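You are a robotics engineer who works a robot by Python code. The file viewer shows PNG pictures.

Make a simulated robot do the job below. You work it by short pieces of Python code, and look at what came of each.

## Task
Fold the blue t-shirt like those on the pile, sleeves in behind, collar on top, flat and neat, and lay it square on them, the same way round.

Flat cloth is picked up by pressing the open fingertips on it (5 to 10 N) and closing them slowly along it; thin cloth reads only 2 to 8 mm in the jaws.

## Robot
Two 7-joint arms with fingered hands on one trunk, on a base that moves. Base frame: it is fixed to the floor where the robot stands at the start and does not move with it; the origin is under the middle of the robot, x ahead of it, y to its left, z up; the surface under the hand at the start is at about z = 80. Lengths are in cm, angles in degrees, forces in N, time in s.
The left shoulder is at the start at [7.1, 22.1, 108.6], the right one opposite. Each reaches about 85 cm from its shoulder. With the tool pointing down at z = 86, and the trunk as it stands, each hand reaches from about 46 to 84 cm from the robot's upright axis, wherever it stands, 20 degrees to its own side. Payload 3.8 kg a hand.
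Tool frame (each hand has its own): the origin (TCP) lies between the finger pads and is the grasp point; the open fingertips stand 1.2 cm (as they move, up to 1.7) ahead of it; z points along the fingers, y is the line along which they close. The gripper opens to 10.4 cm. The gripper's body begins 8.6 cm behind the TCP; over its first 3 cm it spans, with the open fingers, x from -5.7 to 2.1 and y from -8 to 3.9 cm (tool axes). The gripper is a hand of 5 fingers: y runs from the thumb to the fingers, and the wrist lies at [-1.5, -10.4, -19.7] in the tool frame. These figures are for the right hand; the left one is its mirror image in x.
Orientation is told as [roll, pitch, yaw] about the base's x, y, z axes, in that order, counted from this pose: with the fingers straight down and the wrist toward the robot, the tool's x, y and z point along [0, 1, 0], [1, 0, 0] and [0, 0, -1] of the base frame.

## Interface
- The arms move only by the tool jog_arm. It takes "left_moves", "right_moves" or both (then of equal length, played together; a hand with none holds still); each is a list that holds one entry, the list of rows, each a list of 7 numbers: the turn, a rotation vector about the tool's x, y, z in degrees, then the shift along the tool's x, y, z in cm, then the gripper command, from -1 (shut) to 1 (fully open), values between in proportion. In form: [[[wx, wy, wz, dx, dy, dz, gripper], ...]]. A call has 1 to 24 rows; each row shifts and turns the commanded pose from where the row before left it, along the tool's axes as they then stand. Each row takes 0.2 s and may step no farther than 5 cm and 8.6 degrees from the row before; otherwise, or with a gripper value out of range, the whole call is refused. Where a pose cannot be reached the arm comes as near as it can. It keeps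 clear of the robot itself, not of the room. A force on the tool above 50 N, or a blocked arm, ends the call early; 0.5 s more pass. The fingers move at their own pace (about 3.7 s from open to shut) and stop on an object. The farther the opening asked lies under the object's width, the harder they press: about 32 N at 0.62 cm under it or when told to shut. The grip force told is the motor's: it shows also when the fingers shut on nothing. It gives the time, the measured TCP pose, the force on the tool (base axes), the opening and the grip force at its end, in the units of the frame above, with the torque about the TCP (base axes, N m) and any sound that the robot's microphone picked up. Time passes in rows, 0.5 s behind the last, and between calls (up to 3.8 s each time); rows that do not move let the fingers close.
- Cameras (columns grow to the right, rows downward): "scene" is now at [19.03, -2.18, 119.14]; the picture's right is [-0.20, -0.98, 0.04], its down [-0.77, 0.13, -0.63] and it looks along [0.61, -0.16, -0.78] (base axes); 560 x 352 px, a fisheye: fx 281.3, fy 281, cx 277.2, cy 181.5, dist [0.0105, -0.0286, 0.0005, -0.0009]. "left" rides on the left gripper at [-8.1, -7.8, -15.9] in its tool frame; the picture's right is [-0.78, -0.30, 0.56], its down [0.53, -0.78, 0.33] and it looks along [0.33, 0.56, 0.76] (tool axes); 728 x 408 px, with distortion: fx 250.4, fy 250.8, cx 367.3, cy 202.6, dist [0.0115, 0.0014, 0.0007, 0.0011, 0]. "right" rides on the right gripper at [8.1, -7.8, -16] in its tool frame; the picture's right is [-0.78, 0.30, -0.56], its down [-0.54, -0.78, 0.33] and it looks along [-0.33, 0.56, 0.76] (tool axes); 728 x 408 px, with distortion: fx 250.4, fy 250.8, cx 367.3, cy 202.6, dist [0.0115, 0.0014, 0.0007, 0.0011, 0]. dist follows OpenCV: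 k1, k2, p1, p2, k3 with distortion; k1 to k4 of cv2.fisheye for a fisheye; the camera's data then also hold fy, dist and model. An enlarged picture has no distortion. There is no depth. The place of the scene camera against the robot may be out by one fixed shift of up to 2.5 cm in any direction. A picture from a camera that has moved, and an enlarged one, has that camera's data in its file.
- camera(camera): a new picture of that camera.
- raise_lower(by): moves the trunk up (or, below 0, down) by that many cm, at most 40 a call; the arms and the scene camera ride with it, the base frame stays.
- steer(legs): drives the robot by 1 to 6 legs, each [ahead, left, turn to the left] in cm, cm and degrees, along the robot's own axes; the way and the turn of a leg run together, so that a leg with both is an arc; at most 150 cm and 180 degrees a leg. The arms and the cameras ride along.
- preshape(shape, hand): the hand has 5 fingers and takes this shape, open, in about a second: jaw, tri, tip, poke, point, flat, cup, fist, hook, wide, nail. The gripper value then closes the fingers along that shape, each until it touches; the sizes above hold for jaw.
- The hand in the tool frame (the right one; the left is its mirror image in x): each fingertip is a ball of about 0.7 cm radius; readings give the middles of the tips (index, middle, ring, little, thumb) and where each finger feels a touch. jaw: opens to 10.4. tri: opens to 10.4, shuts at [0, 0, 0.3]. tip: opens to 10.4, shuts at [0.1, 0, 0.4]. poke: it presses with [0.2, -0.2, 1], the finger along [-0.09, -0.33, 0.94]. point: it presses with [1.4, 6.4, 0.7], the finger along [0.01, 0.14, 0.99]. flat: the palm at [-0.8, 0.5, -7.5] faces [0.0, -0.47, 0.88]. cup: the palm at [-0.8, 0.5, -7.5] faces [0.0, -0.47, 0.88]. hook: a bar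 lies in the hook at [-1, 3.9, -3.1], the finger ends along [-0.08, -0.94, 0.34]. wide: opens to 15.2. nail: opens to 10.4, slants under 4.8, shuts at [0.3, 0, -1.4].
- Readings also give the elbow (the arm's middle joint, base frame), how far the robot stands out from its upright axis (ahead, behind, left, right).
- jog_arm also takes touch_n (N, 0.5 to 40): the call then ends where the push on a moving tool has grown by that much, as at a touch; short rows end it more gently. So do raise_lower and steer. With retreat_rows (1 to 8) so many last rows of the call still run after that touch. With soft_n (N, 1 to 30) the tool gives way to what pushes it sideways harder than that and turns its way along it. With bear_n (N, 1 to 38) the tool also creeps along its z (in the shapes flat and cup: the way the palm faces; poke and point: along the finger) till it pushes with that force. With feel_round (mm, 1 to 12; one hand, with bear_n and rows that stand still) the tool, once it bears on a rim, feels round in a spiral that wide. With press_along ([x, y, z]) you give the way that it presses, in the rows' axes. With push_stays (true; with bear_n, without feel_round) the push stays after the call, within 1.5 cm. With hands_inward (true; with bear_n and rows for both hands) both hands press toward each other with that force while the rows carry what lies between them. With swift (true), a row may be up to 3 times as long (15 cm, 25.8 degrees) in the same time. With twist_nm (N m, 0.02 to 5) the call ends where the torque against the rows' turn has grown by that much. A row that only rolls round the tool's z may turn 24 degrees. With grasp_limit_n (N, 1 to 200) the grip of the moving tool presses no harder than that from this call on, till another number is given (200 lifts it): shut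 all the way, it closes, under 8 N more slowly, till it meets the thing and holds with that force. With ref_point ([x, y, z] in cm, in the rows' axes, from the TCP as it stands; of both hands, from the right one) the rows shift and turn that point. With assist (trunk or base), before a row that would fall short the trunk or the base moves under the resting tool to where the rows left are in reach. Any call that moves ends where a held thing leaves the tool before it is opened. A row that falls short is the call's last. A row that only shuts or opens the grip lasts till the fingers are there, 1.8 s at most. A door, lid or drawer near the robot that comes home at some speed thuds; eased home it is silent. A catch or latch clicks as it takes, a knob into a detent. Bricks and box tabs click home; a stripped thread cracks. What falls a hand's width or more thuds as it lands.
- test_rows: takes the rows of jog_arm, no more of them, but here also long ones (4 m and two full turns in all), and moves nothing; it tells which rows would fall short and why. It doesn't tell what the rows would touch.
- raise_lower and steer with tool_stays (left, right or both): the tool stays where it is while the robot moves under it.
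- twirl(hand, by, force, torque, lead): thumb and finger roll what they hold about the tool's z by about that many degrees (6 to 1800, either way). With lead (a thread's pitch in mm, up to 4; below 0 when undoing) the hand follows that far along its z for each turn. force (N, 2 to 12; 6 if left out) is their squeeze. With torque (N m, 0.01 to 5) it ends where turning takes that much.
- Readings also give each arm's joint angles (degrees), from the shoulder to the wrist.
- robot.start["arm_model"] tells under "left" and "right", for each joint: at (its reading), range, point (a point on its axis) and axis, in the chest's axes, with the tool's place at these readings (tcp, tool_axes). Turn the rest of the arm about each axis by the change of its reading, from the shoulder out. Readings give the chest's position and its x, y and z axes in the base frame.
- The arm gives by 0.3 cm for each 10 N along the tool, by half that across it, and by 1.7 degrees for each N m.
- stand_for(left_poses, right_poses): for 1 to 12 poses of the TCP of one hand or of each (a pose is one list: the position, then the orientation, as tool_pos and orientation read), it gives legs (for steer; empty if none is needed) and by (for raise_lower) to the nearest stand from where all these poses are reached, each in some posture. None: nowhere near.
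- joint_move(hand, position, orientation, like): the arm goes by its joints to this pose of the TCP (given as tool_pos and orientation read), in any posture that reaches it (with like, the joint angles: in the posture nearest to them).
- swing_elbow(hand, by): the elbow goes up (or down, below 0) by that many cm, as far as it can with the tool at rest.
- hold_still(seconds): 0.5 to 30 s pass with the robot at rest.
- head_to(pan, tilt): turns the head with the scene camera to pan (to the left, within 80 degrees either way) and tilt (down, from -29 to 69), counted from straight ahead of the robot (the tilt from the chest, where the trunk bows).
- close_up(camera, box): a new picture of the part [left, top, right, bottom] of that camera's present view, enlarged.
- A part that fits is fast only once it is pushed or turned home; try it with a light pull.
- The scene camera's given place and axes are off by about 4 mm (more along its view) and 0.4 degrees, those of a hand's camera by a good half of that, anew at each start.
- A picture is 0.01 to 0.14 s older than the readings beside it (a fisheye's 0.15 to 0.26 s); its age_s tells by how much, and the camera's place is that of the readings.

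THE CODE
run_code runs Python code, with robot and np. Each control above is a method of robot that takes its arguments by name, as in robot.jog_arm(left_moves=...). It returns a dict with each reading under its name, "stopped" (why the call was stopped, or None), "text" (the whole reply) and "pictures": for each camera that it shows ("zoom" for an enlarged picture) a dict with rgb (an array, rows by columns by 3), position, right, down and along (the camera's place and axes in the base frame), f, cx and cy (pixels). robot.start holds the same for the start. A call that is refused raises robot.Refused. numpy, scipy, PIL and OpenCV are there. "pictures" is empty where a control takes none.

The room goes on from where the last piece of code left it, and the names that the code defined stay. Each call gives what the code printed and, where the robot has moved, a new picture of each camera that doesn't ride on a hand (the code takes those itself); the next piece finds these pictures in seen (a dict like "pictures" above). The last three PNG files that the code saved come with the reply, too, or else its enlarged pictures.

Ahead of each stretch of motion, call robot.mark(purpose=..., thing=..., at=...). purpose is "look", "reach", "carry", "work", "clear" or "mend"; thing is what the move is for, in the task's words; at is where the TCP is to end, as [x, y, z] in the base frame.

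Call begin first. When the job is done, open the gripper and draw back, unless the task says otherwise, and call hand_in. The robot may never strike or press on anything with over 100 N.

Request:
begin()

```text
The code runs in /workdir/runs/start0.
t: 0.0
left_tool_pos: [54.24, 11.42, 103.18]
left_orientation: [0.0, -0.2, -0.1]
left_wrist_force: [0.0, 0.0, 0.0]
left_ft_torque: [0.0, 0.0, 0.0]
left_width: 10.36
left_grasp_force: 0.0
left_shape: jaw
left_fingertips: [[-0.67, 5.81, 0.33], [1.17, 5.92, 0.41], [2.72, 5.99, -0.04], [4.29, 5.73, -1.87], [0.03, -5.84, 0.18]]
left_joint angles: [100.6, 42.3, -63.6, 110.4, 63.2, -97.4, 59.6]
left_elbow: [30.5, 39.8, 109.2]
right_tool_pos: [46.16, -38.0, 108.94]
right_orientation: [0.2, -0.3, -0.3]
right_wrist_force: [0.0, 0.0, 0.0]
right_ft_torque: [0.0, 0.0, 0.0]
right_width: 10.36
right_grasp_force: 0.1
right_shape: jaw
right_fingertips: [[0.58, 5.79, 0.29], [-1.1, 5.92, 0.42], [-2.87, 5.95, 0.03], [-4.28, 5.72, -1.93], [0.05, -5.88, 0.23]]
right_joint angles: [34.3, 102.4, 6.7, 113.8, 97.6, -77.2, 25.6]
right_elbow: [7.3, -50.61, 115.78]
trunk travel left (down, up): [-17.0, 28.6]
robot x, y, heading: [0.04, 0.2, 0.0]
stands out: [62.0, 32.0, 47.0, 58.0]
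chest position: [3.2, -0.01, 109.38]
chest axes: [[0.977, 0.0001, -0.2133], [0.0, 1.0, 0.0001], [0.2133, 0.0, 0.977]]
head pan, tilt: [-11.8, 39.1]
at 0 s; pictures: scene
```

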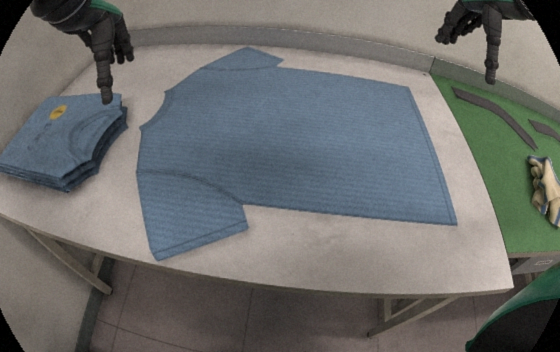

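```python
import numpy as np, cv2
from PIL import Image
print(robot.start.keys())
for k,v in robot.start.items():
    if k not in('pictures','text'): print(k,v)
p=robot.start['pictures']['scene']
print({k:v for k,v in p.items() if k!='rgb'})
Image.fromarray(p['rgb']).resize((1680,1056),Image.LANCZOS).save('s0.png')
for c in ['left','right']:
    r=robot.camera(camera=c); q=r['pictures'][c]
    print({k:v for k,v in q.items() if k!='rgb'})
    Image.fromarray(q['rgb']).resize((1456,816),Image.LANCZOS).save(c+'0.png')
```

```text
dict_keys(['stopped', 'text', 't', 'left_tool_pos', 'left_orientation', 'left_wrist_force', 'left_ft_torque', 'left_width', 'left_grasp_force', 'left_shape', 'left_fingertips', 'left_joint angles', 'left_elbow', 'right_tool_pos', 'right_orientation', 'right_wrist_force', 'right_ft_torque', 'right_width', 'right_grasp_force', 'right_shape', 'right_fingertips', 'right_joint angles', 'right_elbow', 'trunk travel left (down, up)', 'robot x, y, heading', 'stands out', 'chest position', 'chest axes', 'head pan, tilt', 'pictures', 'arm_model'])
stopped None
t 0.0
left_tool_pos [54.24, 11.42, 103.18]
left_orientation [0.0, -0.2, -0.1]
left_wrist_force [0.0, 0.0, 0.0]
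left_ft_torque [0.0, 0.0, 0.0]
left_width 10.36
left_grasp_force 0.0
left_shape jaw
left_fingertips [[-0.67, 5.81, 0.33], [1.17, 5.92, 0.41], [2.72, 5.99, -0.04], [4.29, 5.73, -1.87], [0.03, -5.84, 0.18]]
left_joint angles [100.6, 42.3, -63.6, 110.4, 63.2, -97.4, 59.6]
left_elbow [30.5, 39.8, 109.2]
right_tool_pos [46.16, -38.0, 108.94]
right_orientation [0.2, -0.3, -0.3]
right_wrist_force [0.0, 0.0, 0.0]
right_ft_torque [0.0, 0.0, 0.0]
right_width 10.36
right_grasp_force 0.1
right_shape jaw
right_fingertips [[0.58, 5.79, 0.29], [-1.1, 5.92, 0.42], [-2.87, 5.95, 0.03], [-4.28, 5.72, -1.93], [0.05, -5.88, 0.23]]
right_joint angles [34.3, 102.4, 6.7, 113.8, 97.6, -77.2, 25.6]
right_elbow [7.3, -50.61, 115.78]
trunk travel left (down, up) [-17.0, 28.6]
robot x, y, heading [0.04, 0.2, 0.0]
stands out [62.0, 32.0, 47.0, 58.0]
chest position [3.2, -0.01, 109.38]
chest axes [[0.977, 0.0001, -0.2133], [0.0, 1.0, 0.0001], [0.2133, 0.0, 0.977]]
head pan, tilt [-11.8, 39.1]
arm_model {'left': {'at': [100.56, 42.34, -63.6, 110.35, 63.23, -97.43, 59.56], 'range': [[-66.0, 170.0], [-23.0, 147.0], [-147.0, 147.0], [2.0, 144.0], [-164.0, 164.0], [-115.0, 115.0], [-172.0, 172.0]], 'point': [[3.97, 15.21, 0.02], [3.97, 22.12, 0.02], [10.33, 28.02, 1.21], [26.7, 39.82, 5.6], [31.62, 32.04, 11.44], [36.68, 12.97, 21.84], [40.86, 12.96, 18.27]], 'axis': [[0.0, -1.0, 0.0001], [-0.1835, 0.0001, 0.983], [-0.7267, -0.6735, -0.1356], [0.4588, -0.3287, -0.8255], [-0.2267, 0.855, -0.4665], [-0.5604, -0.5062, -0.6555], [-0.7605, 0.0013, 0.6493]], 'slides': [False, False, False, False, False, False, False], 'tcp': [51.14, 11.44, 4.85], 'tool_axes': [[0.0012, 1.0, -0.0005], [0.9763, -0.0011, 0.2166], [0.2166, -0.0008, -0.9763]]}, 'right': {'at': [34.33, 102.43, 6.74, 113.79, 97.57, -77.16, 25.62], 'range':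 [[-66.0, 170.0], [-23.0, 147.0], [-147.0, 147.0], [2.0, 144.0], [-164.0, 164.0], [-115.0, 115.0], [-172.0, 172.0]], 'point': [[3.97, -15.2, 0.02], [3.97, -22.1, 0.02], [2.9, -30.66, 1.58], [2.65, -50.55, 7.15], [10.99, -48.78, 13.95], [27.5, -39.48, 25.72], [31.69, -39.48, 22.16]], 'axis': [[0.0, -1.0, 0.0001], [-0.8256, 0.0, -0.5643], [-0.1215, -0.9765, 0.1778], [-0.6442, 0.2138, 0.7344], [0.74, 0.4171, 0.5277], [0.2766, -0.9038, 0.3265], [0.7622, -0.0006, -0.6474]], 'slides': [False, False, False, False, False, False, False], 'tcp': [42.01, -37.98, 8.77], 'tool_axes': [[0.0037, 1.0, 0.0035], [0.9757, -0.0044, 0.2191], [0.2191, 0.0026, -0.9757]]}}
{'position': array([ 19.03,  -2.18, 119.14]), 'right': array([-0.1995, -0.9789,  0.0435]), 'down': array([-0.7683,  0.1287, -0.6271]), 'along': array([ 0.6083, -0.1585, -0.7778]), 'f': 281.3, 'cx': 277.2, 'cy': 181.5, 'fy': 281.0, 'dist': array([ 0.0105, -0.0286,  0.0005, -0.0009]), 'model': 'fisheye', 'age_s': 0.213}
{'position': array([ 46.34,   3.31, 119.06]), 'right': array([-0.296 , -0.7764, -0.5565]), 'down': array([-0.7747,  0.5359, -0.3355]), 'along': array([ 0.5587,  0.3318, -0.7601]), 'f': 250.4, 'cx': 367.3, 'cy': 202.6, 'fy': 250.8, 'dist': array([0.0115, 0.0014, 0.0007, 0.0011, 0.    ]), 'model': 'radial', 'age_s': 0.041}
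{'position': array([ 38.31, -29.94, 125.03]), 'right': array([ 0.289 , -0.7788,  0.5567]), 'down': array([-0.7779, -0.53  , -0.3376]), 'along': array([ 0.558 , -0.3355, -0.759 ]), 'f': 250.4, 'cx': 367.3, 'cy': 202.6, 'fy': 250.8, 'dist': array([0.0115, 0.0014, 0.0007, 0.0011, 0.    ]), 'model': 'radial', 'age_s': 0.04}
at 0 s; pictures: s0.png, left0.png, right0.png
```

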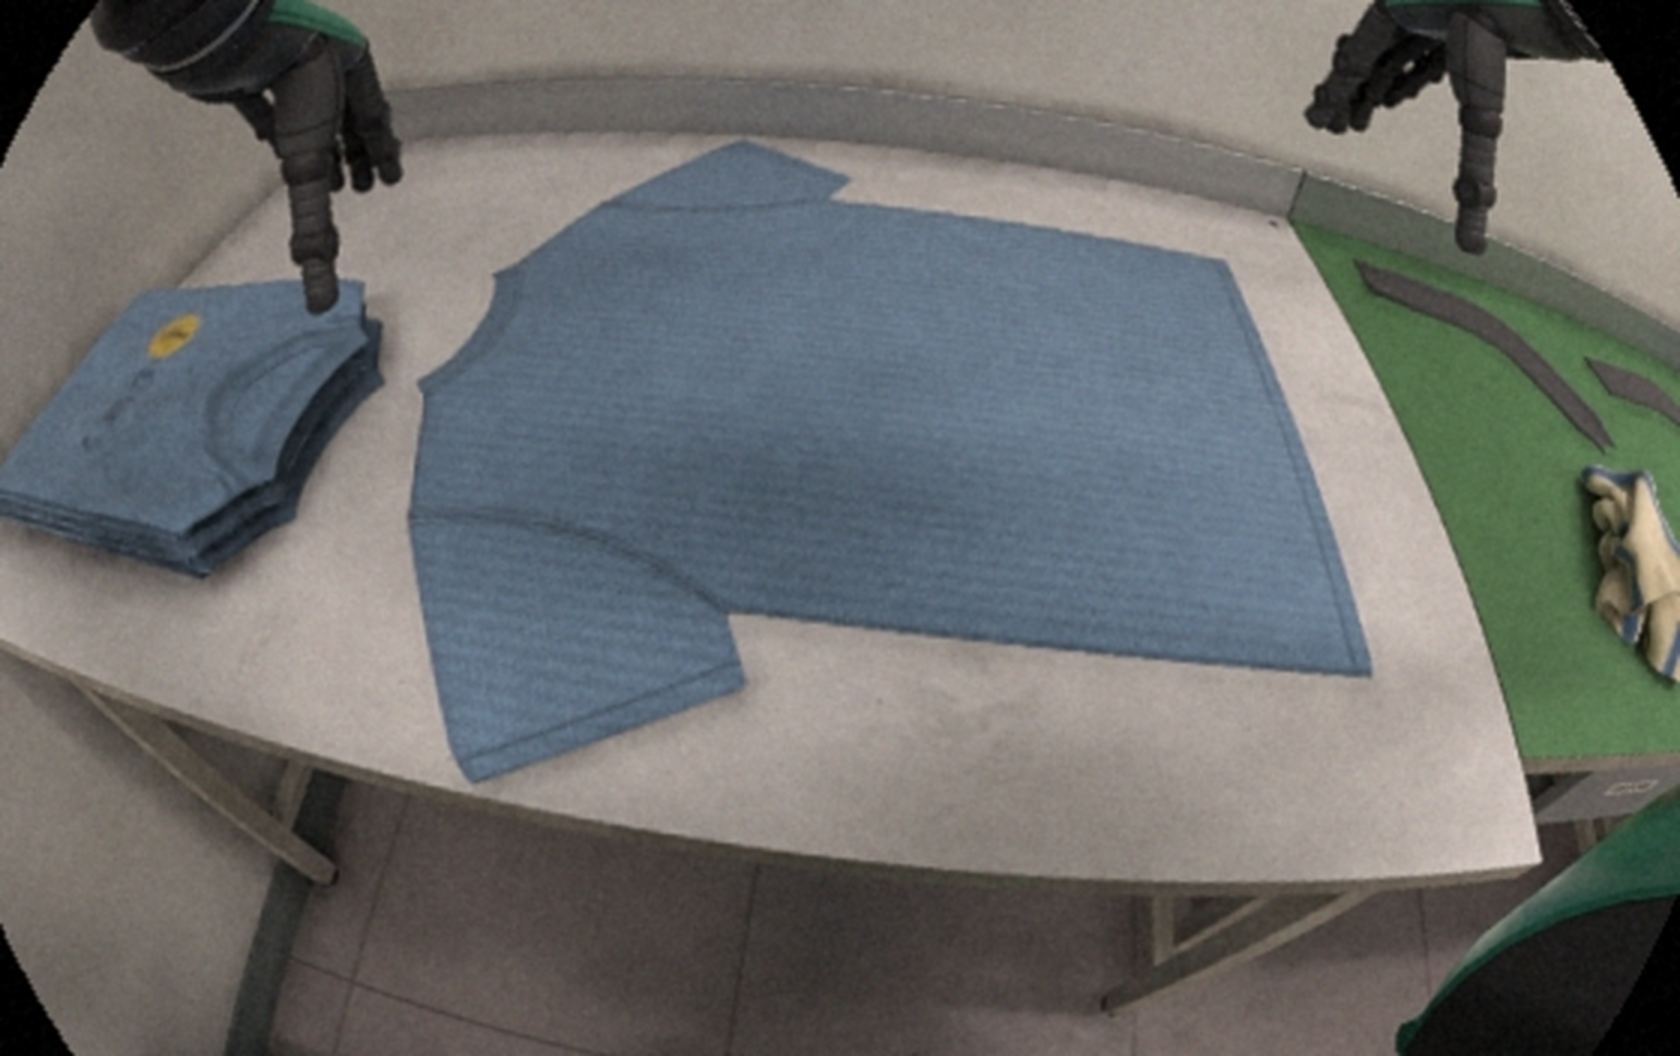

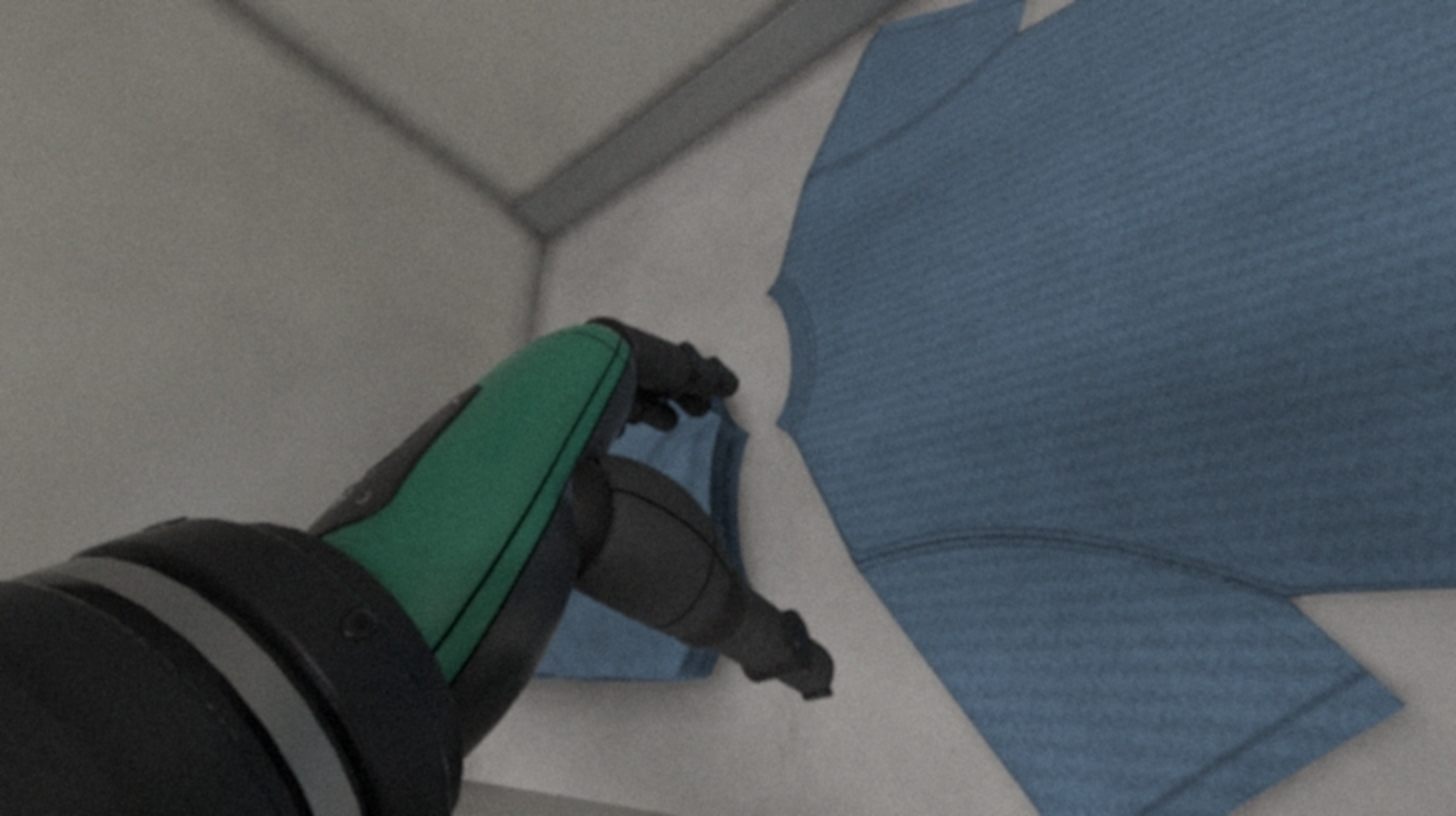

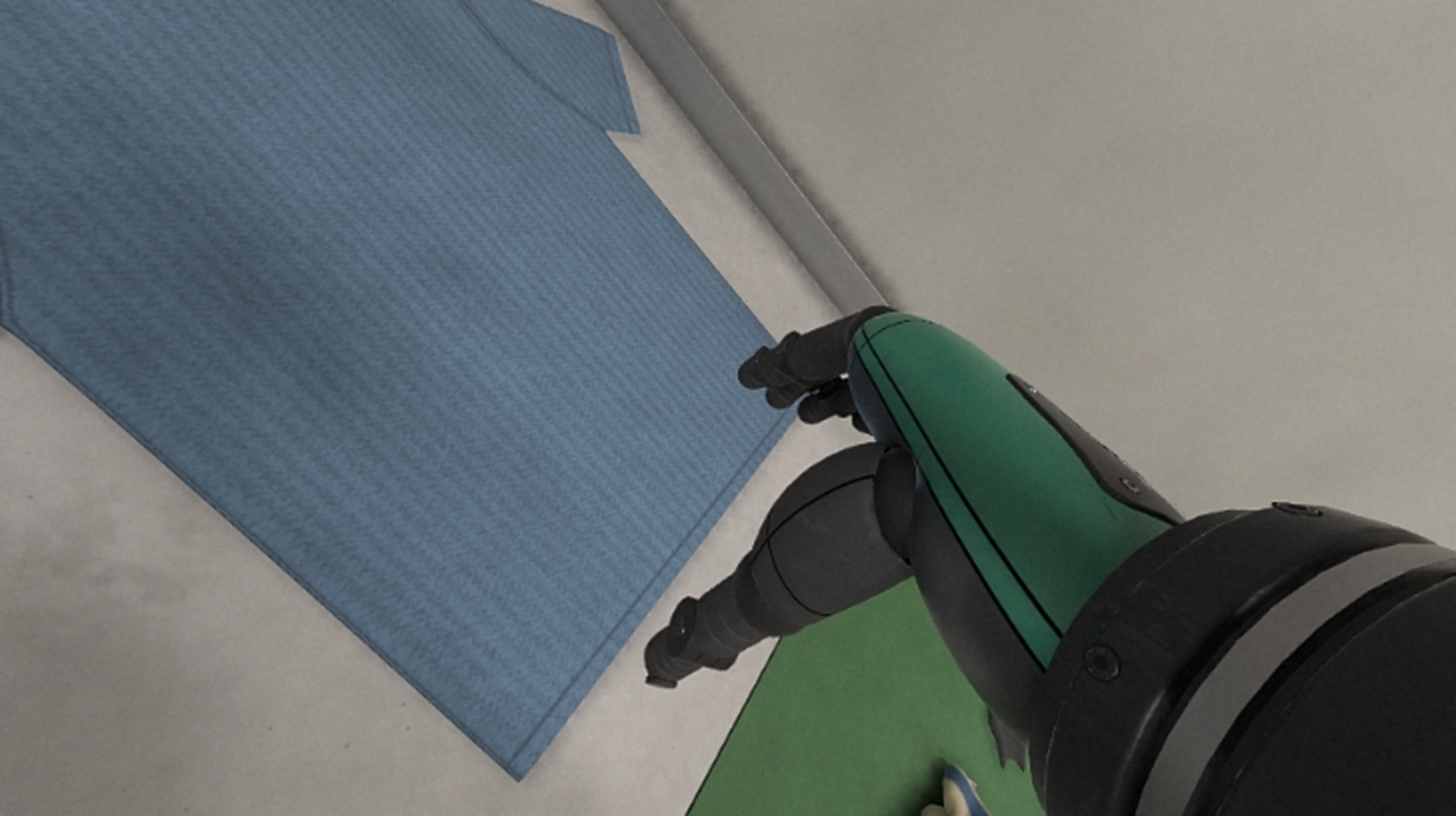

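```python
from PIL import ImageDraw
def proj(p,P,off=np.zeros(3)):
    P=np.asarray(P,float); d=P-(p['position']+off)
    x=d@p['right']; y=d@p['down']; z=d@p['along']
    fy=p.get('fy',p['f']); m=p.get('model',None); k=p.get('dist',None)
    if m=='fisheye':
        r=np.hypot(x,y); th=np.arctan2(r,z)
        td=th*(1+k[0]*th**2+k[1]*th**4+k[2]*th**6+k[3]*th**8)
        s=td/np.maximum(r,1e-9); u=p['cx']+p['f']*x*s; v=p['cy']+fy*y*s
        bad=th>1.35
    else:
        zz=np.maximum(z,1e-3); a=x/zz;b=y/zz
        if k is not None and len(k)>=5:
            r2=a*a+b*b; rad=1+k[0]*r2+k[1]*r2**2+k[4]*r2**3
            a,b=a*rad+2*k[2]*a*b+k[3]*(r2+2*a*a), b*rad+k[2]*(r2+2*b*b)+2*k[3]*a*b
        u=p['cx']+p['f']*a; v=p['cy']+fy*b; bad=z<=0.1
    u=np.where(bad,-1e4,u); v=np.where(bad,-1e4,v)
    return np.stack([u,v],-1)
def ray(p,u,v):
    fy=p.get('fy',p['f']); m=p.get('model',None); k=p.get('dist',None)
    K=np.array([[p['f'],0,p['cx']],[0,fy,p['cy']],[0,0,1.]])
    if m=='fisheye':
        a=(u-p['cx'])/p['f']; b=(v-p['cy'])/fy; td=np.hypot(a,b); th=td
        for i in range(30): th=td/(1+k[0]*th**2+k[1]*th**4+k[2]*th**6+k[3]*th**8)
        d=np.array([a/td*np.sin(th),b/td*np.sin(th),np.cos(th)])
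    else:
        a,b=cv2.undistortPoints(np.array([[[u,v]]],float),K,np.array(k,float) if k is not None else None)[0,0]
        d=np.array([a,b,1.])
    d=d[0]*p['right']+d[1]*p['down']+d[2]*p['along']
    return d/np.linalg.norm(d)
def back(p,u,v,z,off=np.zeros(3)):
    d=ray(p,u,v); o=p['position']+off
    return o+d*(z-o[2])/d[2]
def ortho(p,z,off=np.zeros(3),xr=(20,105),yr=(-60,65),s=12,grid=True,gain=1.0):
    xs=xr[1]-np.arange(int((xr[1]-xr[0])*s))/s; ys=yr[1]-np.arange(int((yr[1]-yr[0])*s))/s
    X,Y=np.meshgrid(xs,ys,indexing='ij'); uv=proj(p,np.stack([X,Y,np.full_like(X,z)],-1),off).astype(np.float32)
    im=cv2.remap(p['rgb'],uv[...,0],uv[...,1],cv2.INTER_CUBIC)
    im=np.clip(im*gain,0,255).astype(np.uint8)
    if grid:
        ov=im.copy()
        for x in range(int(np.ceil(xr[0]/5)*5),int(xr[1])+1,5):
            r=int(round((xr[1]-x)*s)); cv2.line(ov,(0,r),(im.shape[1],r),(255,255,0) if x%10==0 else (255,255,255),1)
        for y in range(int(np.ceil(yr[0]/5)*5),int(yr[1])+1,5):
            c=int(round((yr[1]-y)*s)); cv2.line(ov,(c,0),(c,im.shape[0]),(255,255,0) if y%10==0 else (255,255,255),1)
        im=cv2.addWeighted(im,0.75,ov,0.25,0)
        for x in range(int(np.ceil(xr[0]/5)*5),int(xr[1])+1,5):
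            cv2.putText(im,str(x),(2,int(round((xr[1]-x)*s))-2),0,0.45,(255,0,0),1)
        for y in range(int(np.ceil(yr[0]/5)*5),int(yr[1])+1,5):
            cv2.putText(im,str(y),(int(round((yr[1]-y)*s))+2,12),0,0.45,(255,0,0),1)
    return im
def save(im,n): Image.fromarray(im).save(n)
S0=robot.start['pictures']['scene']
L0=robot.camera(camera='left')['pictures']['left']; R0=robot.camera(camera='right')['pictures']['right']
save(ortho(S0,80),'os.png'); save(ortho(L0,80,gain=1.3),'ol.png'); save(ortho(R0,80),'or.png')
```

```text
at 0 s; pictures: os.png, ol.png, or.png
```

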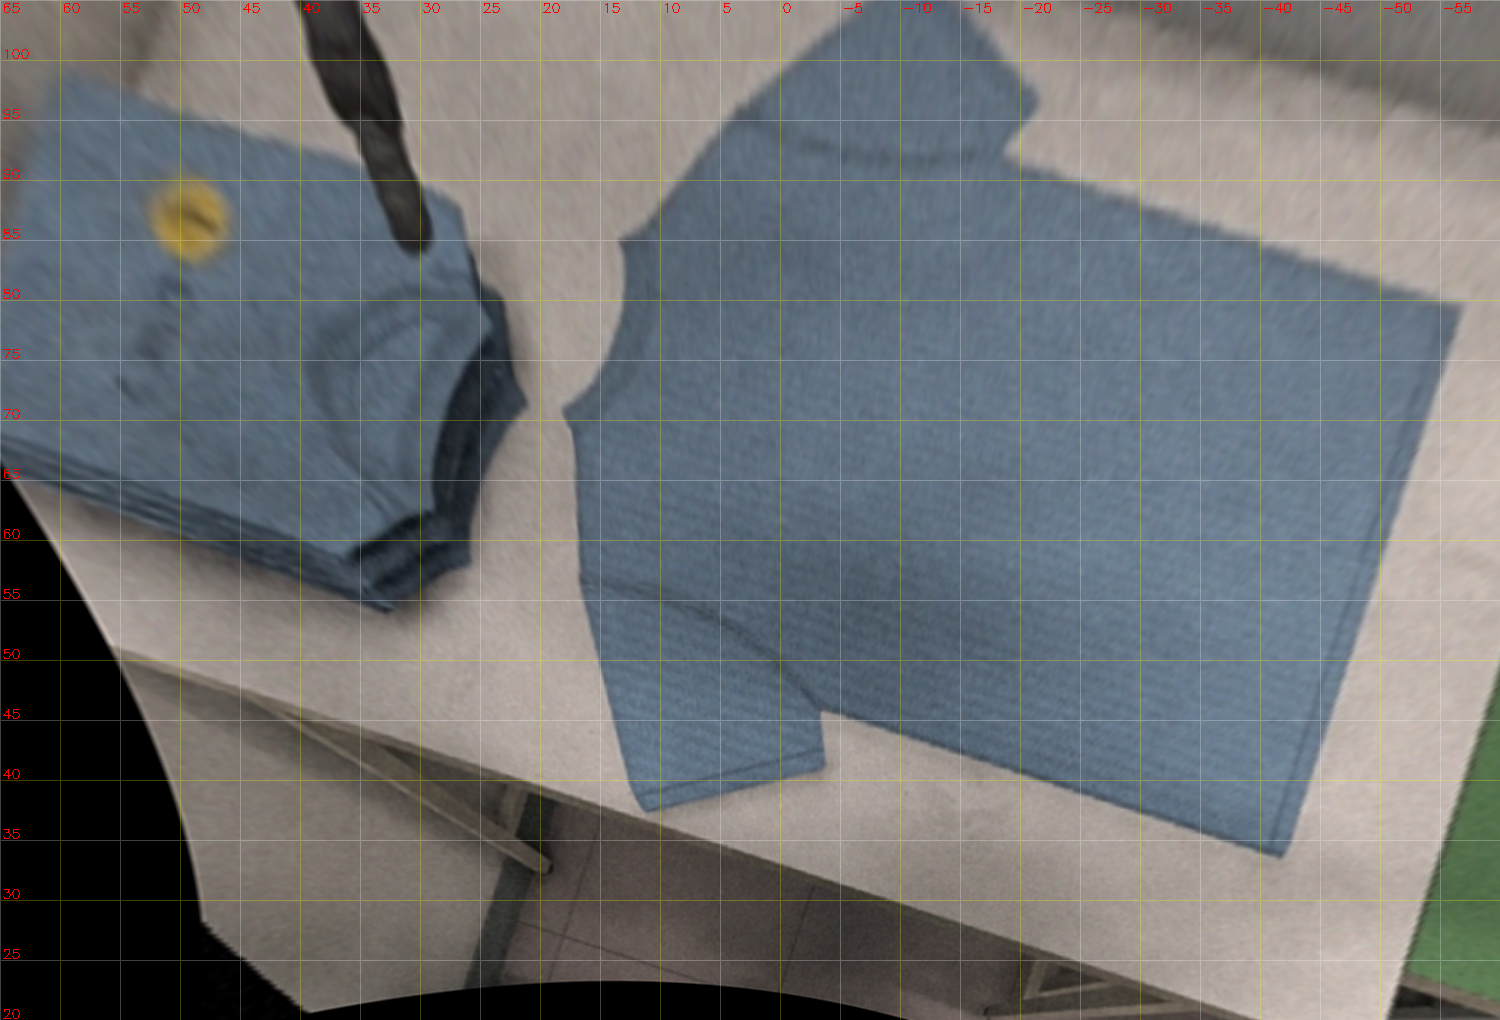

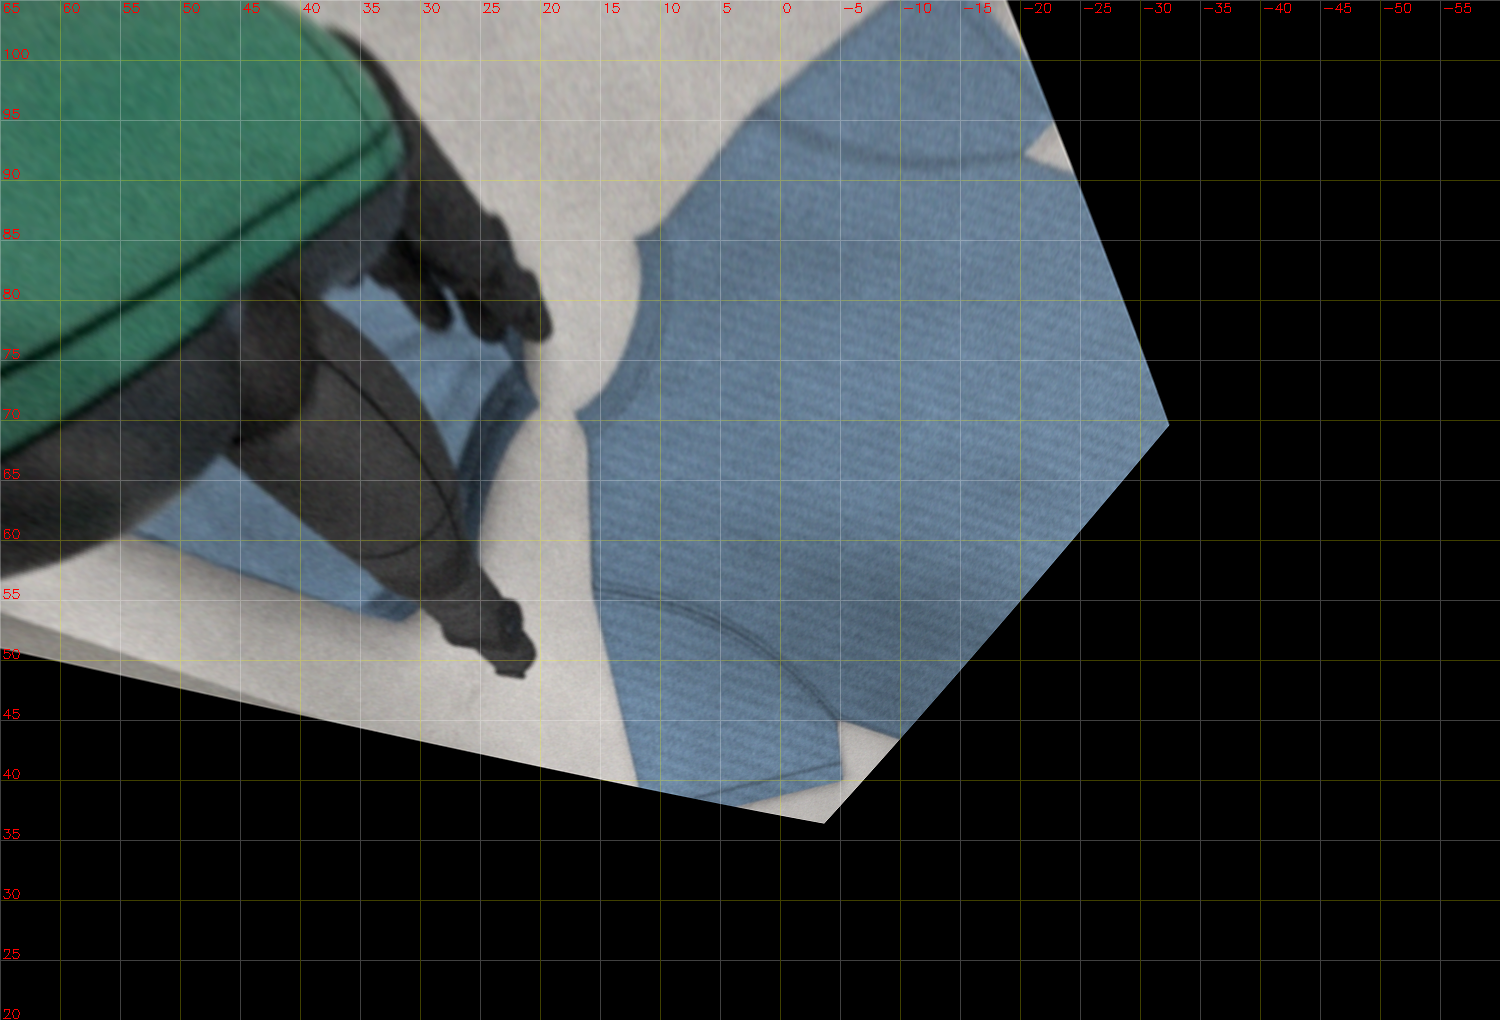

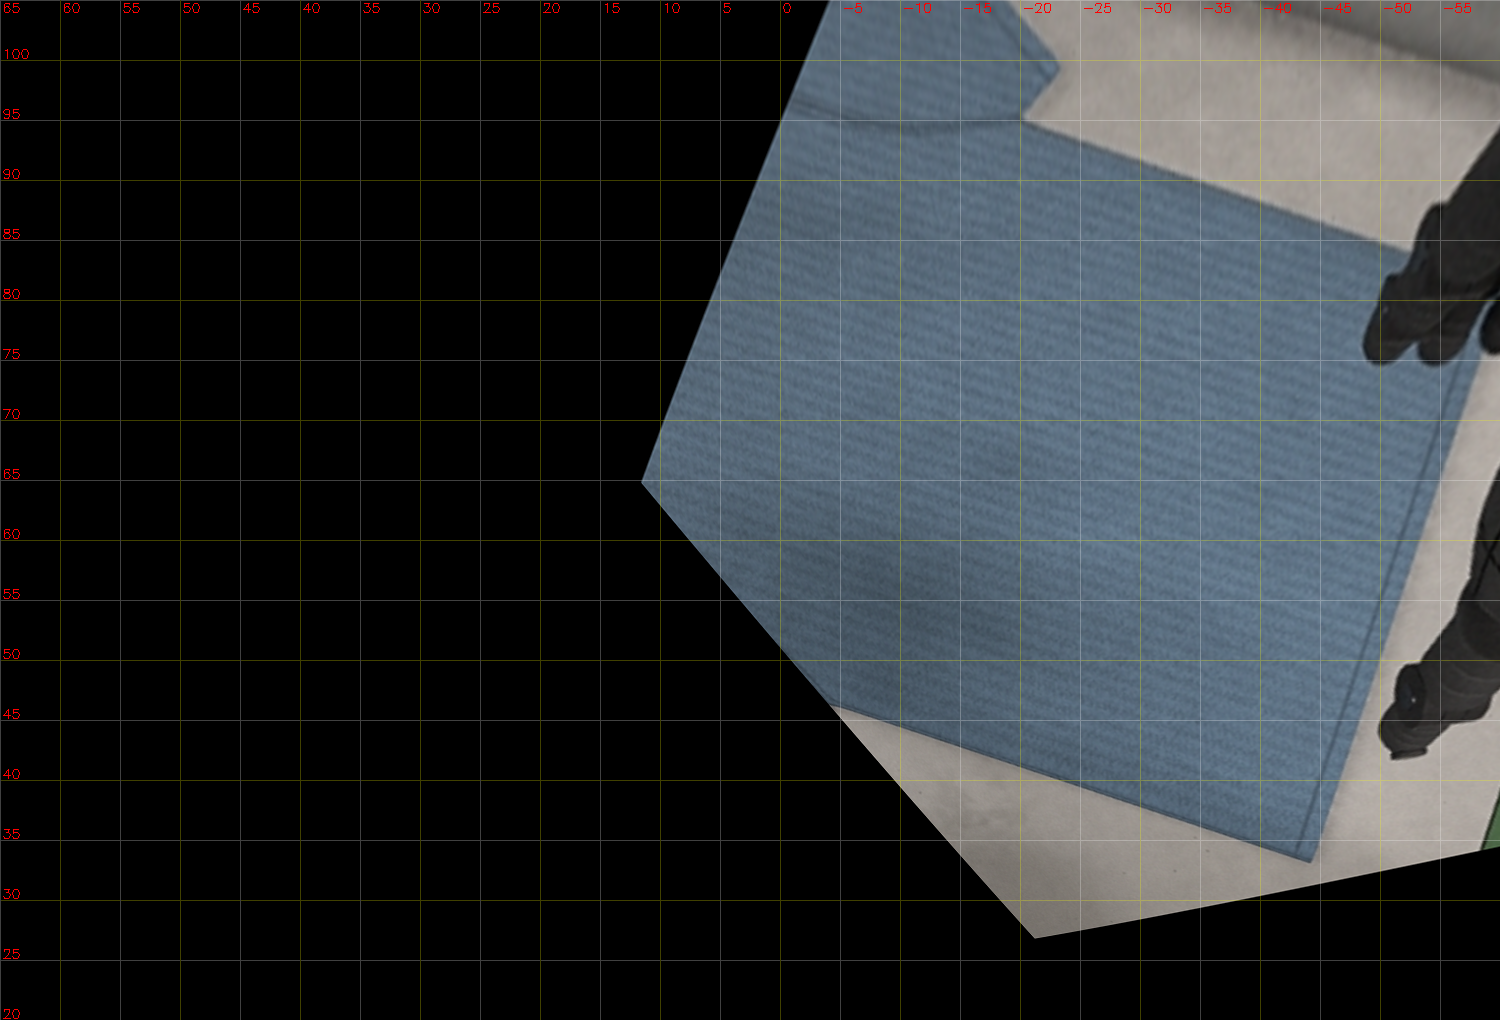

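```python
Z1=robot.close_up(camera='scene',box=[0,80,140,205])['pictures']['zoom']
print({k:v for k,v in Z1.items() if k!='rgb'},Z1['rgb'].shape)
save(Z1['rgb'],'z1.png')
Z2=robot.close_up(camera='scene',box=[30,130,130,200])['pictures']['zoom']; save(Z2['rgb'],'z2.png')
Z3=robot.close_up(camera='left',box=[250,180,420,360])['pictures']['zoom']; save(Z3['rgb'],'z3.png')
```

```text
{'position': array([ 19.03,  -2.18, 119.14]), 'right': array([-0.1995, -0.9789,  0.0435]), 'down': array([-0.7683,  0.1287, -0.6271]), 'along': array([ 0.6083, -0.1585, -0.7778]), 'f': 458.5, 'cx': 803.5, 'cy': 396.4, 'age_s': 0.213} (560, 560, 3)
at 0 s; pictures: z1.png, z2.png, z3.png
```

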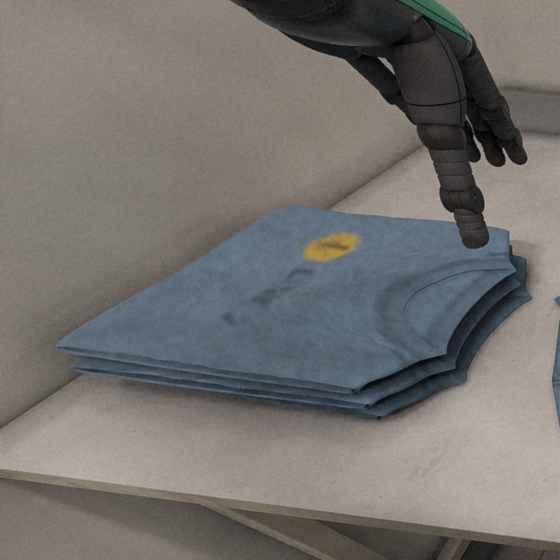

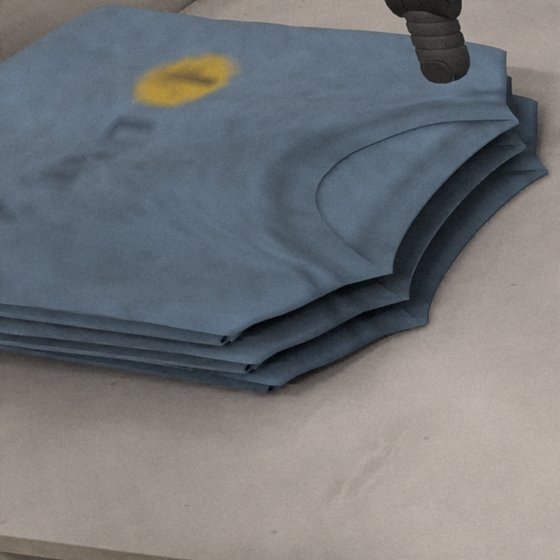

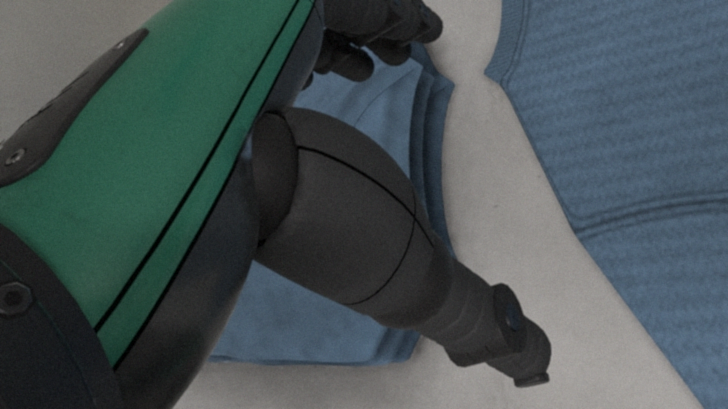

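```python
Z4=robot.close_up(camera='scene',box=[0,130,60,190])['pictures']['zoom']; save(Z4['rgb'],'z1.png')
Z5=robot.close_up(camera='scene',box=[120,30,320,270])['pictures']['zoom']; save(Z5['rgb'],'z2.png')
Z6=robot.close_up(camera='scene',box=[330,40,540,300])['pictures']['zoom']; save(Z6['rgb'],'z3.png')
for z in (Z4,Z5,Z6): print({k:v for k,v in z.items() if k!='rgb'},z['rgb'].shape)
```

```text
{'position': array([ 19.03,  -2.18, 119.14]), 'right': array([-0.1995, -0.9789,  0.0435]), 'down': array([-0.7683,  0.1287, -0.6271]), 'along': array([ 0.6083, -0.1585, -0.7778]), 'f': 883.4, 'cx': 1425.5, 'cy': 390.9, 'age_s': 0.213} (560, 560, 3)
{'position': array([ 19.03,  -2.18, 119.14]), 'right': array([-0.1995, -0.9789,  0.0435]), 'down': array([-0.7683,  0.1287, -0.6271]), 'along': array([ 0.6083, -0.1585, -0.7778]), 'f': 531.6, 'cx': 423.7, 'cy': 364.8, 'age_s': 0.213} (560, 560, 3)
{'position': array([ 19.03,  -2.18, 119.14]), 'right': array([-0.1995, -0.9789,  0.0435]), 'down': array([-0.7683,  0.1287, -0.6271]), 'along': array([ 0.6083, -0.1585, -0.7778]), 'f': 342.7, 'cx': -44.2, 'cy': 314.1, 'age_s': 0.213} (560, 560, 3)
at 0 s; pictures: z1.png, z2.png, z3.png
```

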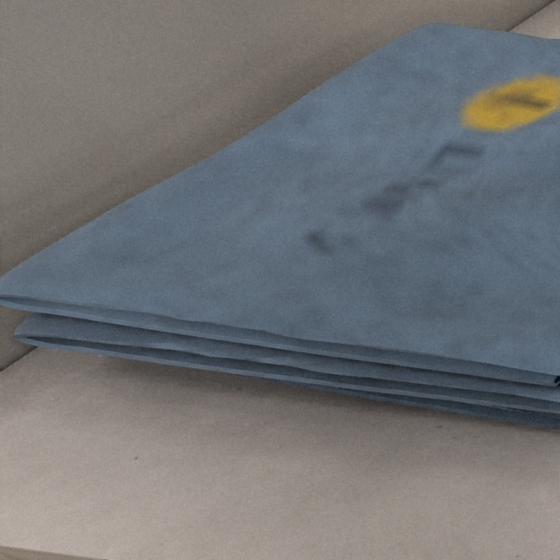

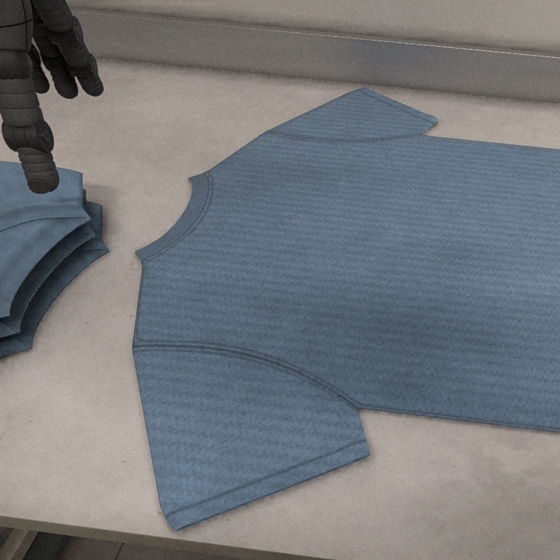

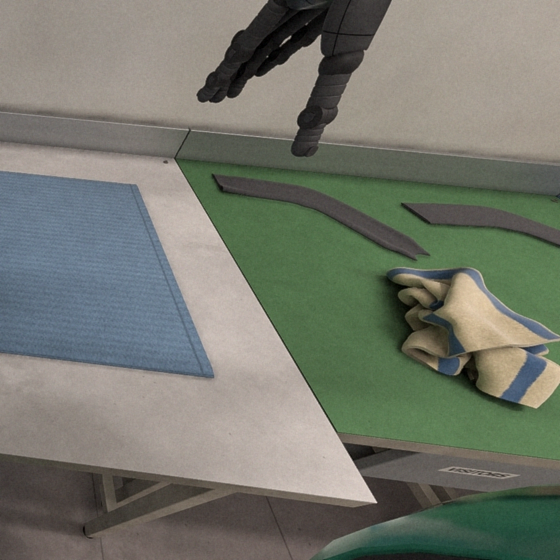

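```python
from scipy.optimize import least_squares
from scipy.spatial.transform import Rotation as Rot
R0M=np.array([[0,1,0],[1,0,0],[0,0,-1.]]).T
def Rof(o): return Rot.from_euler('xyz',o,degrees=True).as_matrix()@R0M
def oriof(R): return Rot.from_matrix(R@R0M.T).as_euler('xyz',degrees=True)
h=lambda u,v:((u+.5)/2-.5,(v+.5)/2-.5)
obs=[('S',Z5,'cf',(189,178)),('S',Z5,'cn',(135,252)),('S',Z5,'shn',(133,348)),('S',Z5,'son',(175,531)),('S',Z5,'sin',(370,453)),('S',Z5,'apn',(360,409)),
('S',Z5,'apf',(424,135)),('S',Z5,'sif',(438,120)),('S',Z5,'sof',(365,87)),('S',Z5,'shf',(266,132)),('S',Z6,'hf',(137,184)),('S',Z6,'hn',(214,378)),
('L',L0,'cf',h(768,292)),('L',L0,'cn',h(777,424)),('L',L0,'shn',h(858,567)),('L',L0,'apn',h(1291,597)),('L',L0,'sin',h(1404,705)),('L',L0,'apf',h(1020,32)),('L',L0,'sof',h(880,27)),('L',L0,'shf',h(808,180)),
('R',R0,'apf',h(606,130)),('R',R0,'sif',h(641,134)),('R',R0,'sof',h(613,34)),('R',R0,'hn',h(520,781)),('R',R0,'apn',h(5,326))]
names=sorted(set(o[2] for o in obs))
st=robot.start
thL=np.array(st['left_tool_pos'])+Rof(st['left_orientation'])@np.array(st['left_fingertips'][4])
thR=np.array(st['right_tool_pos'])+Rof(st['right_orientation'])@np.array(st['right_fingertips'][4])
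def adj(p,t,w):
    Rm=Rot.from_rotvec(np.radians(w)).as_matrix(); q=dict(p)
    q['position']=p['position']+t
    for k in('right','down','along'): q[k]=Rm@p[k]
    return q
def res(x):
    z=x[0]; C={'S':x[1:7],'L':x[7:13],'R':x[13:19]}; P=x[19:].reshape(-1,2); r=[]
    for c,p,n,uv in obs:
        q=adj(p,C[c][:3],C[c][3:]); r+=list((proj(q,[*P[names.index(n)],z])-uv)/(1.5 if c=='S' else 0.8))
    r+=list((proj(adj(Z1,C['S'][:3],C['S'][3:]),thL)-(474,235))/5)
    r+=list((proj(adj(Z6,C['S'][:3],C['S'][3:]),thR)-(304,145))/5)
    r+=list(C['S'][:3]/1.5)+list(C['S'][3:]/0.4)
    for c in 'LR': r+=list(C[c][:3]/0.35)+list(C[c][3:]/0.4)
    r.append((z-80)/1.5)
    return np.array(r)
x0=np.r_[80,np.zeros(18),np.concatenate([back([o for o in obs if o[2]==n][0][1],*[o for o in obs if o[2]==n][0][3],80)[:2] for n in names])]
sol=least_squares(res,x0); x=sol.x
np.set_printoptions(precision=2,suppress=True,linewidth=150)
print(x[:19]); print(res(x))
PT={n:x[19:].reshape(-1,2)[i] for i,n in enumerate(names)}
for n in names: print(n,PT[n])
CS=x[1:7].copy(); ZT=x[0]
```

```text
[80.43 -0.99 -1.11  1.31 -0.2  -0.14 -0.1   0.22  0.06  0.34 -0.14 -0.48  0.24 -0.22 -0.02 -0.35 -0.13  0.51  0.  ]
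[ 0.7  -0.82  0.48 -0.24  0.31  0.27 -0.    0.    0.05  1.   -0.54 -0.84 -0.83 -0.49  0.3   0.11 -1.04  0.32  0.15  0.23  0.   -0.    0.26  0.29
 -0.26  0.81 -0.35  0.39 -0.3  -0.01  0.18  0.01 -0.05 -0.39  0.5  -0.68 -0.02  0.21 -0.19 -0.06 -0.7  -0.07 -0.07 -0.27  0.73  0.61 -0.04 -0.21
 -0.1   0.29 -0.08  0.16  0.21 -0.24 -0.66 -0.74  0.87 -0.5  -0.36 -0.26  0.63  0.19  0.96 -0.34 -1.2   0.6  -0.64 -0.06 -1.   -0.33  1.28  0.
  0.29]
apf [ 93.06 -20.48]
apn [45.56 -4.89]
cf [85.69 12.24]
cn [70.97 17.15]
hf [ 80.11 -60.19]
hn [ 32.67 -44.13]
shf [96.23  2.29]
shn [56.1  15.55]
sif [ 97.05 -23.79]
sin [40.64 -5.18]
sof [109.34 -13.73]
son [36.73 10.22]
at 0 s; pictures: none, as the robot has not moved
```

```python
def cal(p): return adj(p,CS[:3],CS[3:])
# table front edge
e1=back(cal(Z1),0,470,80.2); e2=back(cal(Z6),376,502,80.2); e3=back(cal(Z6),176,158,80.2); e4=back(cal(Z5),100,59,80.2); e5=back(cal(Z1),0,428,80.2); e6=back(cal(Z1),420,146,80.2)
print(e1,e2,e3,e4,e5,e6)
d=e1-e2; print('edge',np.degrees(np.arctan2(d[1],d[0]))-90)
d=(PT['cf']+PT['cn'])/2-(PT['hf']+PT['hn'])/2; print('shirt',np.degrees(np.arctan2(d[1],d[0]))-90,np.linalg.norm(d))
TH=np.degrees(np.arctan2(d[1],d[0]))-90
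A=np.array([np.cos(np.radians(TH)),np.sin(np.radians(TH)),0]); B=np.array([-A[1],A[0],0])
def T(P): P=np.asarray(P,float); return np.array([P[0]*A[0]+P[1]*A[1],P[0]*B[0]+P[1]*B[1]]+([P[2]] if len(P)>2 else []))
def W(a,b,z): return a*A+b*B+np.array([0,0,z])
for n in names: print(n,T(PT[n]))
for e in (e1,e2,e3,e4,e5,e6): print(T(e))
# pile
top={'bn':(Z1,56,346),'bf':(Z1,288,207),'sn':(Z2,232,337),'cn':(Z2,392,274),'cf':(Z2,519,122),'sf':(Z2,506,50)}
for z in (83,84,85,86):
    print(z,{k:T(back(cal(p),u,v,z))[:2] for k,(p,u,v) in top.items()})
for z in (80.5,81,81.5):
    print('bottom',z,[T(back(cal(Z2),u,v,z))[:2] for u,v in [(277,386),(427,324),(548,173),(537,101)]])
Lc=adj(L0,x[7:10],x[10:13])
def tri(obs):
    M=np.zeros((3,3));b=np.zeros(3)
    for p,u,v in obs:
        d=ray(p,u,v); Q=np.eye(3)-np.outer(d,d); M+=Q; b+=Q@p['position']
    P=np.linalg.solve(M,b); return P,[np.linalg.norm(np.cross(ray(p,u,v),P-p['position'])) for p,u,v in obs]
Z3c=adj(Z3,x[7:10],x[10:13])
for a_,b_ in [((519,122),(423,66)),((526,148),(438,77)),((548,173),(455,85)),((232,337),(376,361))]:
    P,e=tri([(cal(Z2),*a_),(Z3c,*b_)]); print(T(P),e)
```

```text
[53.31 62.78 80.2 ] [ 15.87 -52.15  80.2 ] [ 90.76 -77.72  80.2 ] [124.92  29.49  80.2 ] [58.71 66.49 80.2 ] [120.37  46.83  80.2 ]
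edge -18.044083349643188
shirt -18.17280110199941 70.36485909423101
apf [94.81  9.56]
apn [44.81  9.57]
cf [77.6  38.36]
cn [62.09 38.43]
hf [ 94.88 -32.2 ]
hn [ 44.81 -31.74]
shf [90.72 32.19]
shn [48.45 32.27]
sif [99.62  7.67]
sin [40.23  7.75]
sof [108.17  21.05]
son [31.71 21.16]
[31.07 76.28 80.2 ]
[ 31.35 -44.6   80.2 ]
[110.48 -45.54  80.2 ]
[109.49  66.98  80.2 ]
[35.05 81.48 80.2 ]
[99.76 82.04 80.2 ]
83 {'bn': array([43.49, 82.3 ]), 'bf': array([72.2 , 81.66]), 'sn': array([42.7 , 48.82]), 'cn': array([48.54, 43.24]), 'cf': array([63.82, 43.41]), 'sf': array([72.3, 48.9])}
84 {'bn': array([42.81, 80.17]), 'bf': array([70.76, 79.54]), 'sn': array([42.04, 47.58]), 'cn': array([47.72, 42.15]), 'cf': array([62.6 , 42.31]), 'sf': array([70.85, 47.66])}
85 {'bn': array([42.14, 78.04]), 'bf': array([69.32, 77.43]), 'sn': array([41.39, 46.35]), 'cn': array([46.91, 41.06]), 'cf': array([61.38, 41.22]), 'sf': array([69.4 , 46.42])}
86 {'bn': array([41.46, 75.91]), 'bf': array([67.87, 75.32]), 'sn': array([40.73, 45.11]), 'cn': array([46.1 , 39.98]), 'cf': array([60.16, 40.13]), 'sf': array([67.96, 45.18])}
bottom 80.5 [array([41.41, 47.01]), array([46.99, 41.5 ]), array([61.58, 41.21]), array([69.64, 46.13])]
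bottom 81 [array([41.12, 46.45]), array([46.63, 41.01]), array([61.03, 40.72]), array([68.99, 45.59])]
bottom 81.5 [array([40.83, 45.9 ]), array([46.26, 40.52]), array([60.49, 40.24]), array([68.35, 45.04])]
[62.43 42.15 84.14] [np.float64(0.01301373498731986), np.float64(0.013013734987315437)]
[61.96 42.05 82.3 ] [np.float64(0.152731207460172), np.float64(0.1527312074601655)]
[61.88 41.51 80.22] [np.float64(0.02611352745114169), np.float64(0.026113527451122855)]
[41.14 45.75 85.39] [np.float64(0.08588129499439356), np.float64(0.0858812949943991)]
at 0 s; pictures: none, as the robot has not moved
```

```python
AM=robot.start['arm_model']
def pose(a,b,z,yaw=0,pitch=0,roll=0):
    return list(W(a,b,z))+[roll,pitch,yaw+TH]
for nm,l,r in [('far sleeve',[pose(104,17,81.5)],[pose(93,-30,81.5)]),
               ('far sleeve tilt',[pose(104,17,81.5,0,-20)],[pose(93,-30,81.5,0,-10)]),
               ('far sleeve tilt35',[pose(104,17,81.5,0,-35)],[pose(93,-30,81.5,0,-10)]),
               ('far armpit',[pose(95,20,81.5)],[pose(93,-30,81.5)]),
               ('near sleeve',[pose(35,17,81.5),pose(76,17,83)],[pose(46.5,-30,81.5),pose(65,-30,83)]),
               ('far fold',[pose(104,17,81.5),pose(64,17,83)],[pose(93,-30,81.5),pose(75,-30,83)]),
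               ]:
    r_=robot.stand_for(left_poses=l,right_poses=r); print(nm,r_['text'])
```

```text
far sleeve legs: None
by: None
far sleeve tilt legs: [[15.0, -15.0, 0.0], [0.0, 0.0, -30.0]]
by: 0.0
far sleeve tilt35 legs: [[15.0, -15.0, 0.0], [0.0, 0.0, -30.0]]
by: 0.0
far armpit legs: None
by: None
near sleeve legs: [[-7.5, -22.5, 0.0], [0.0, 0.0, -30.0]]
by: -10.0
far fold legs: None
by: None
at 0 s; pictures: scene
```

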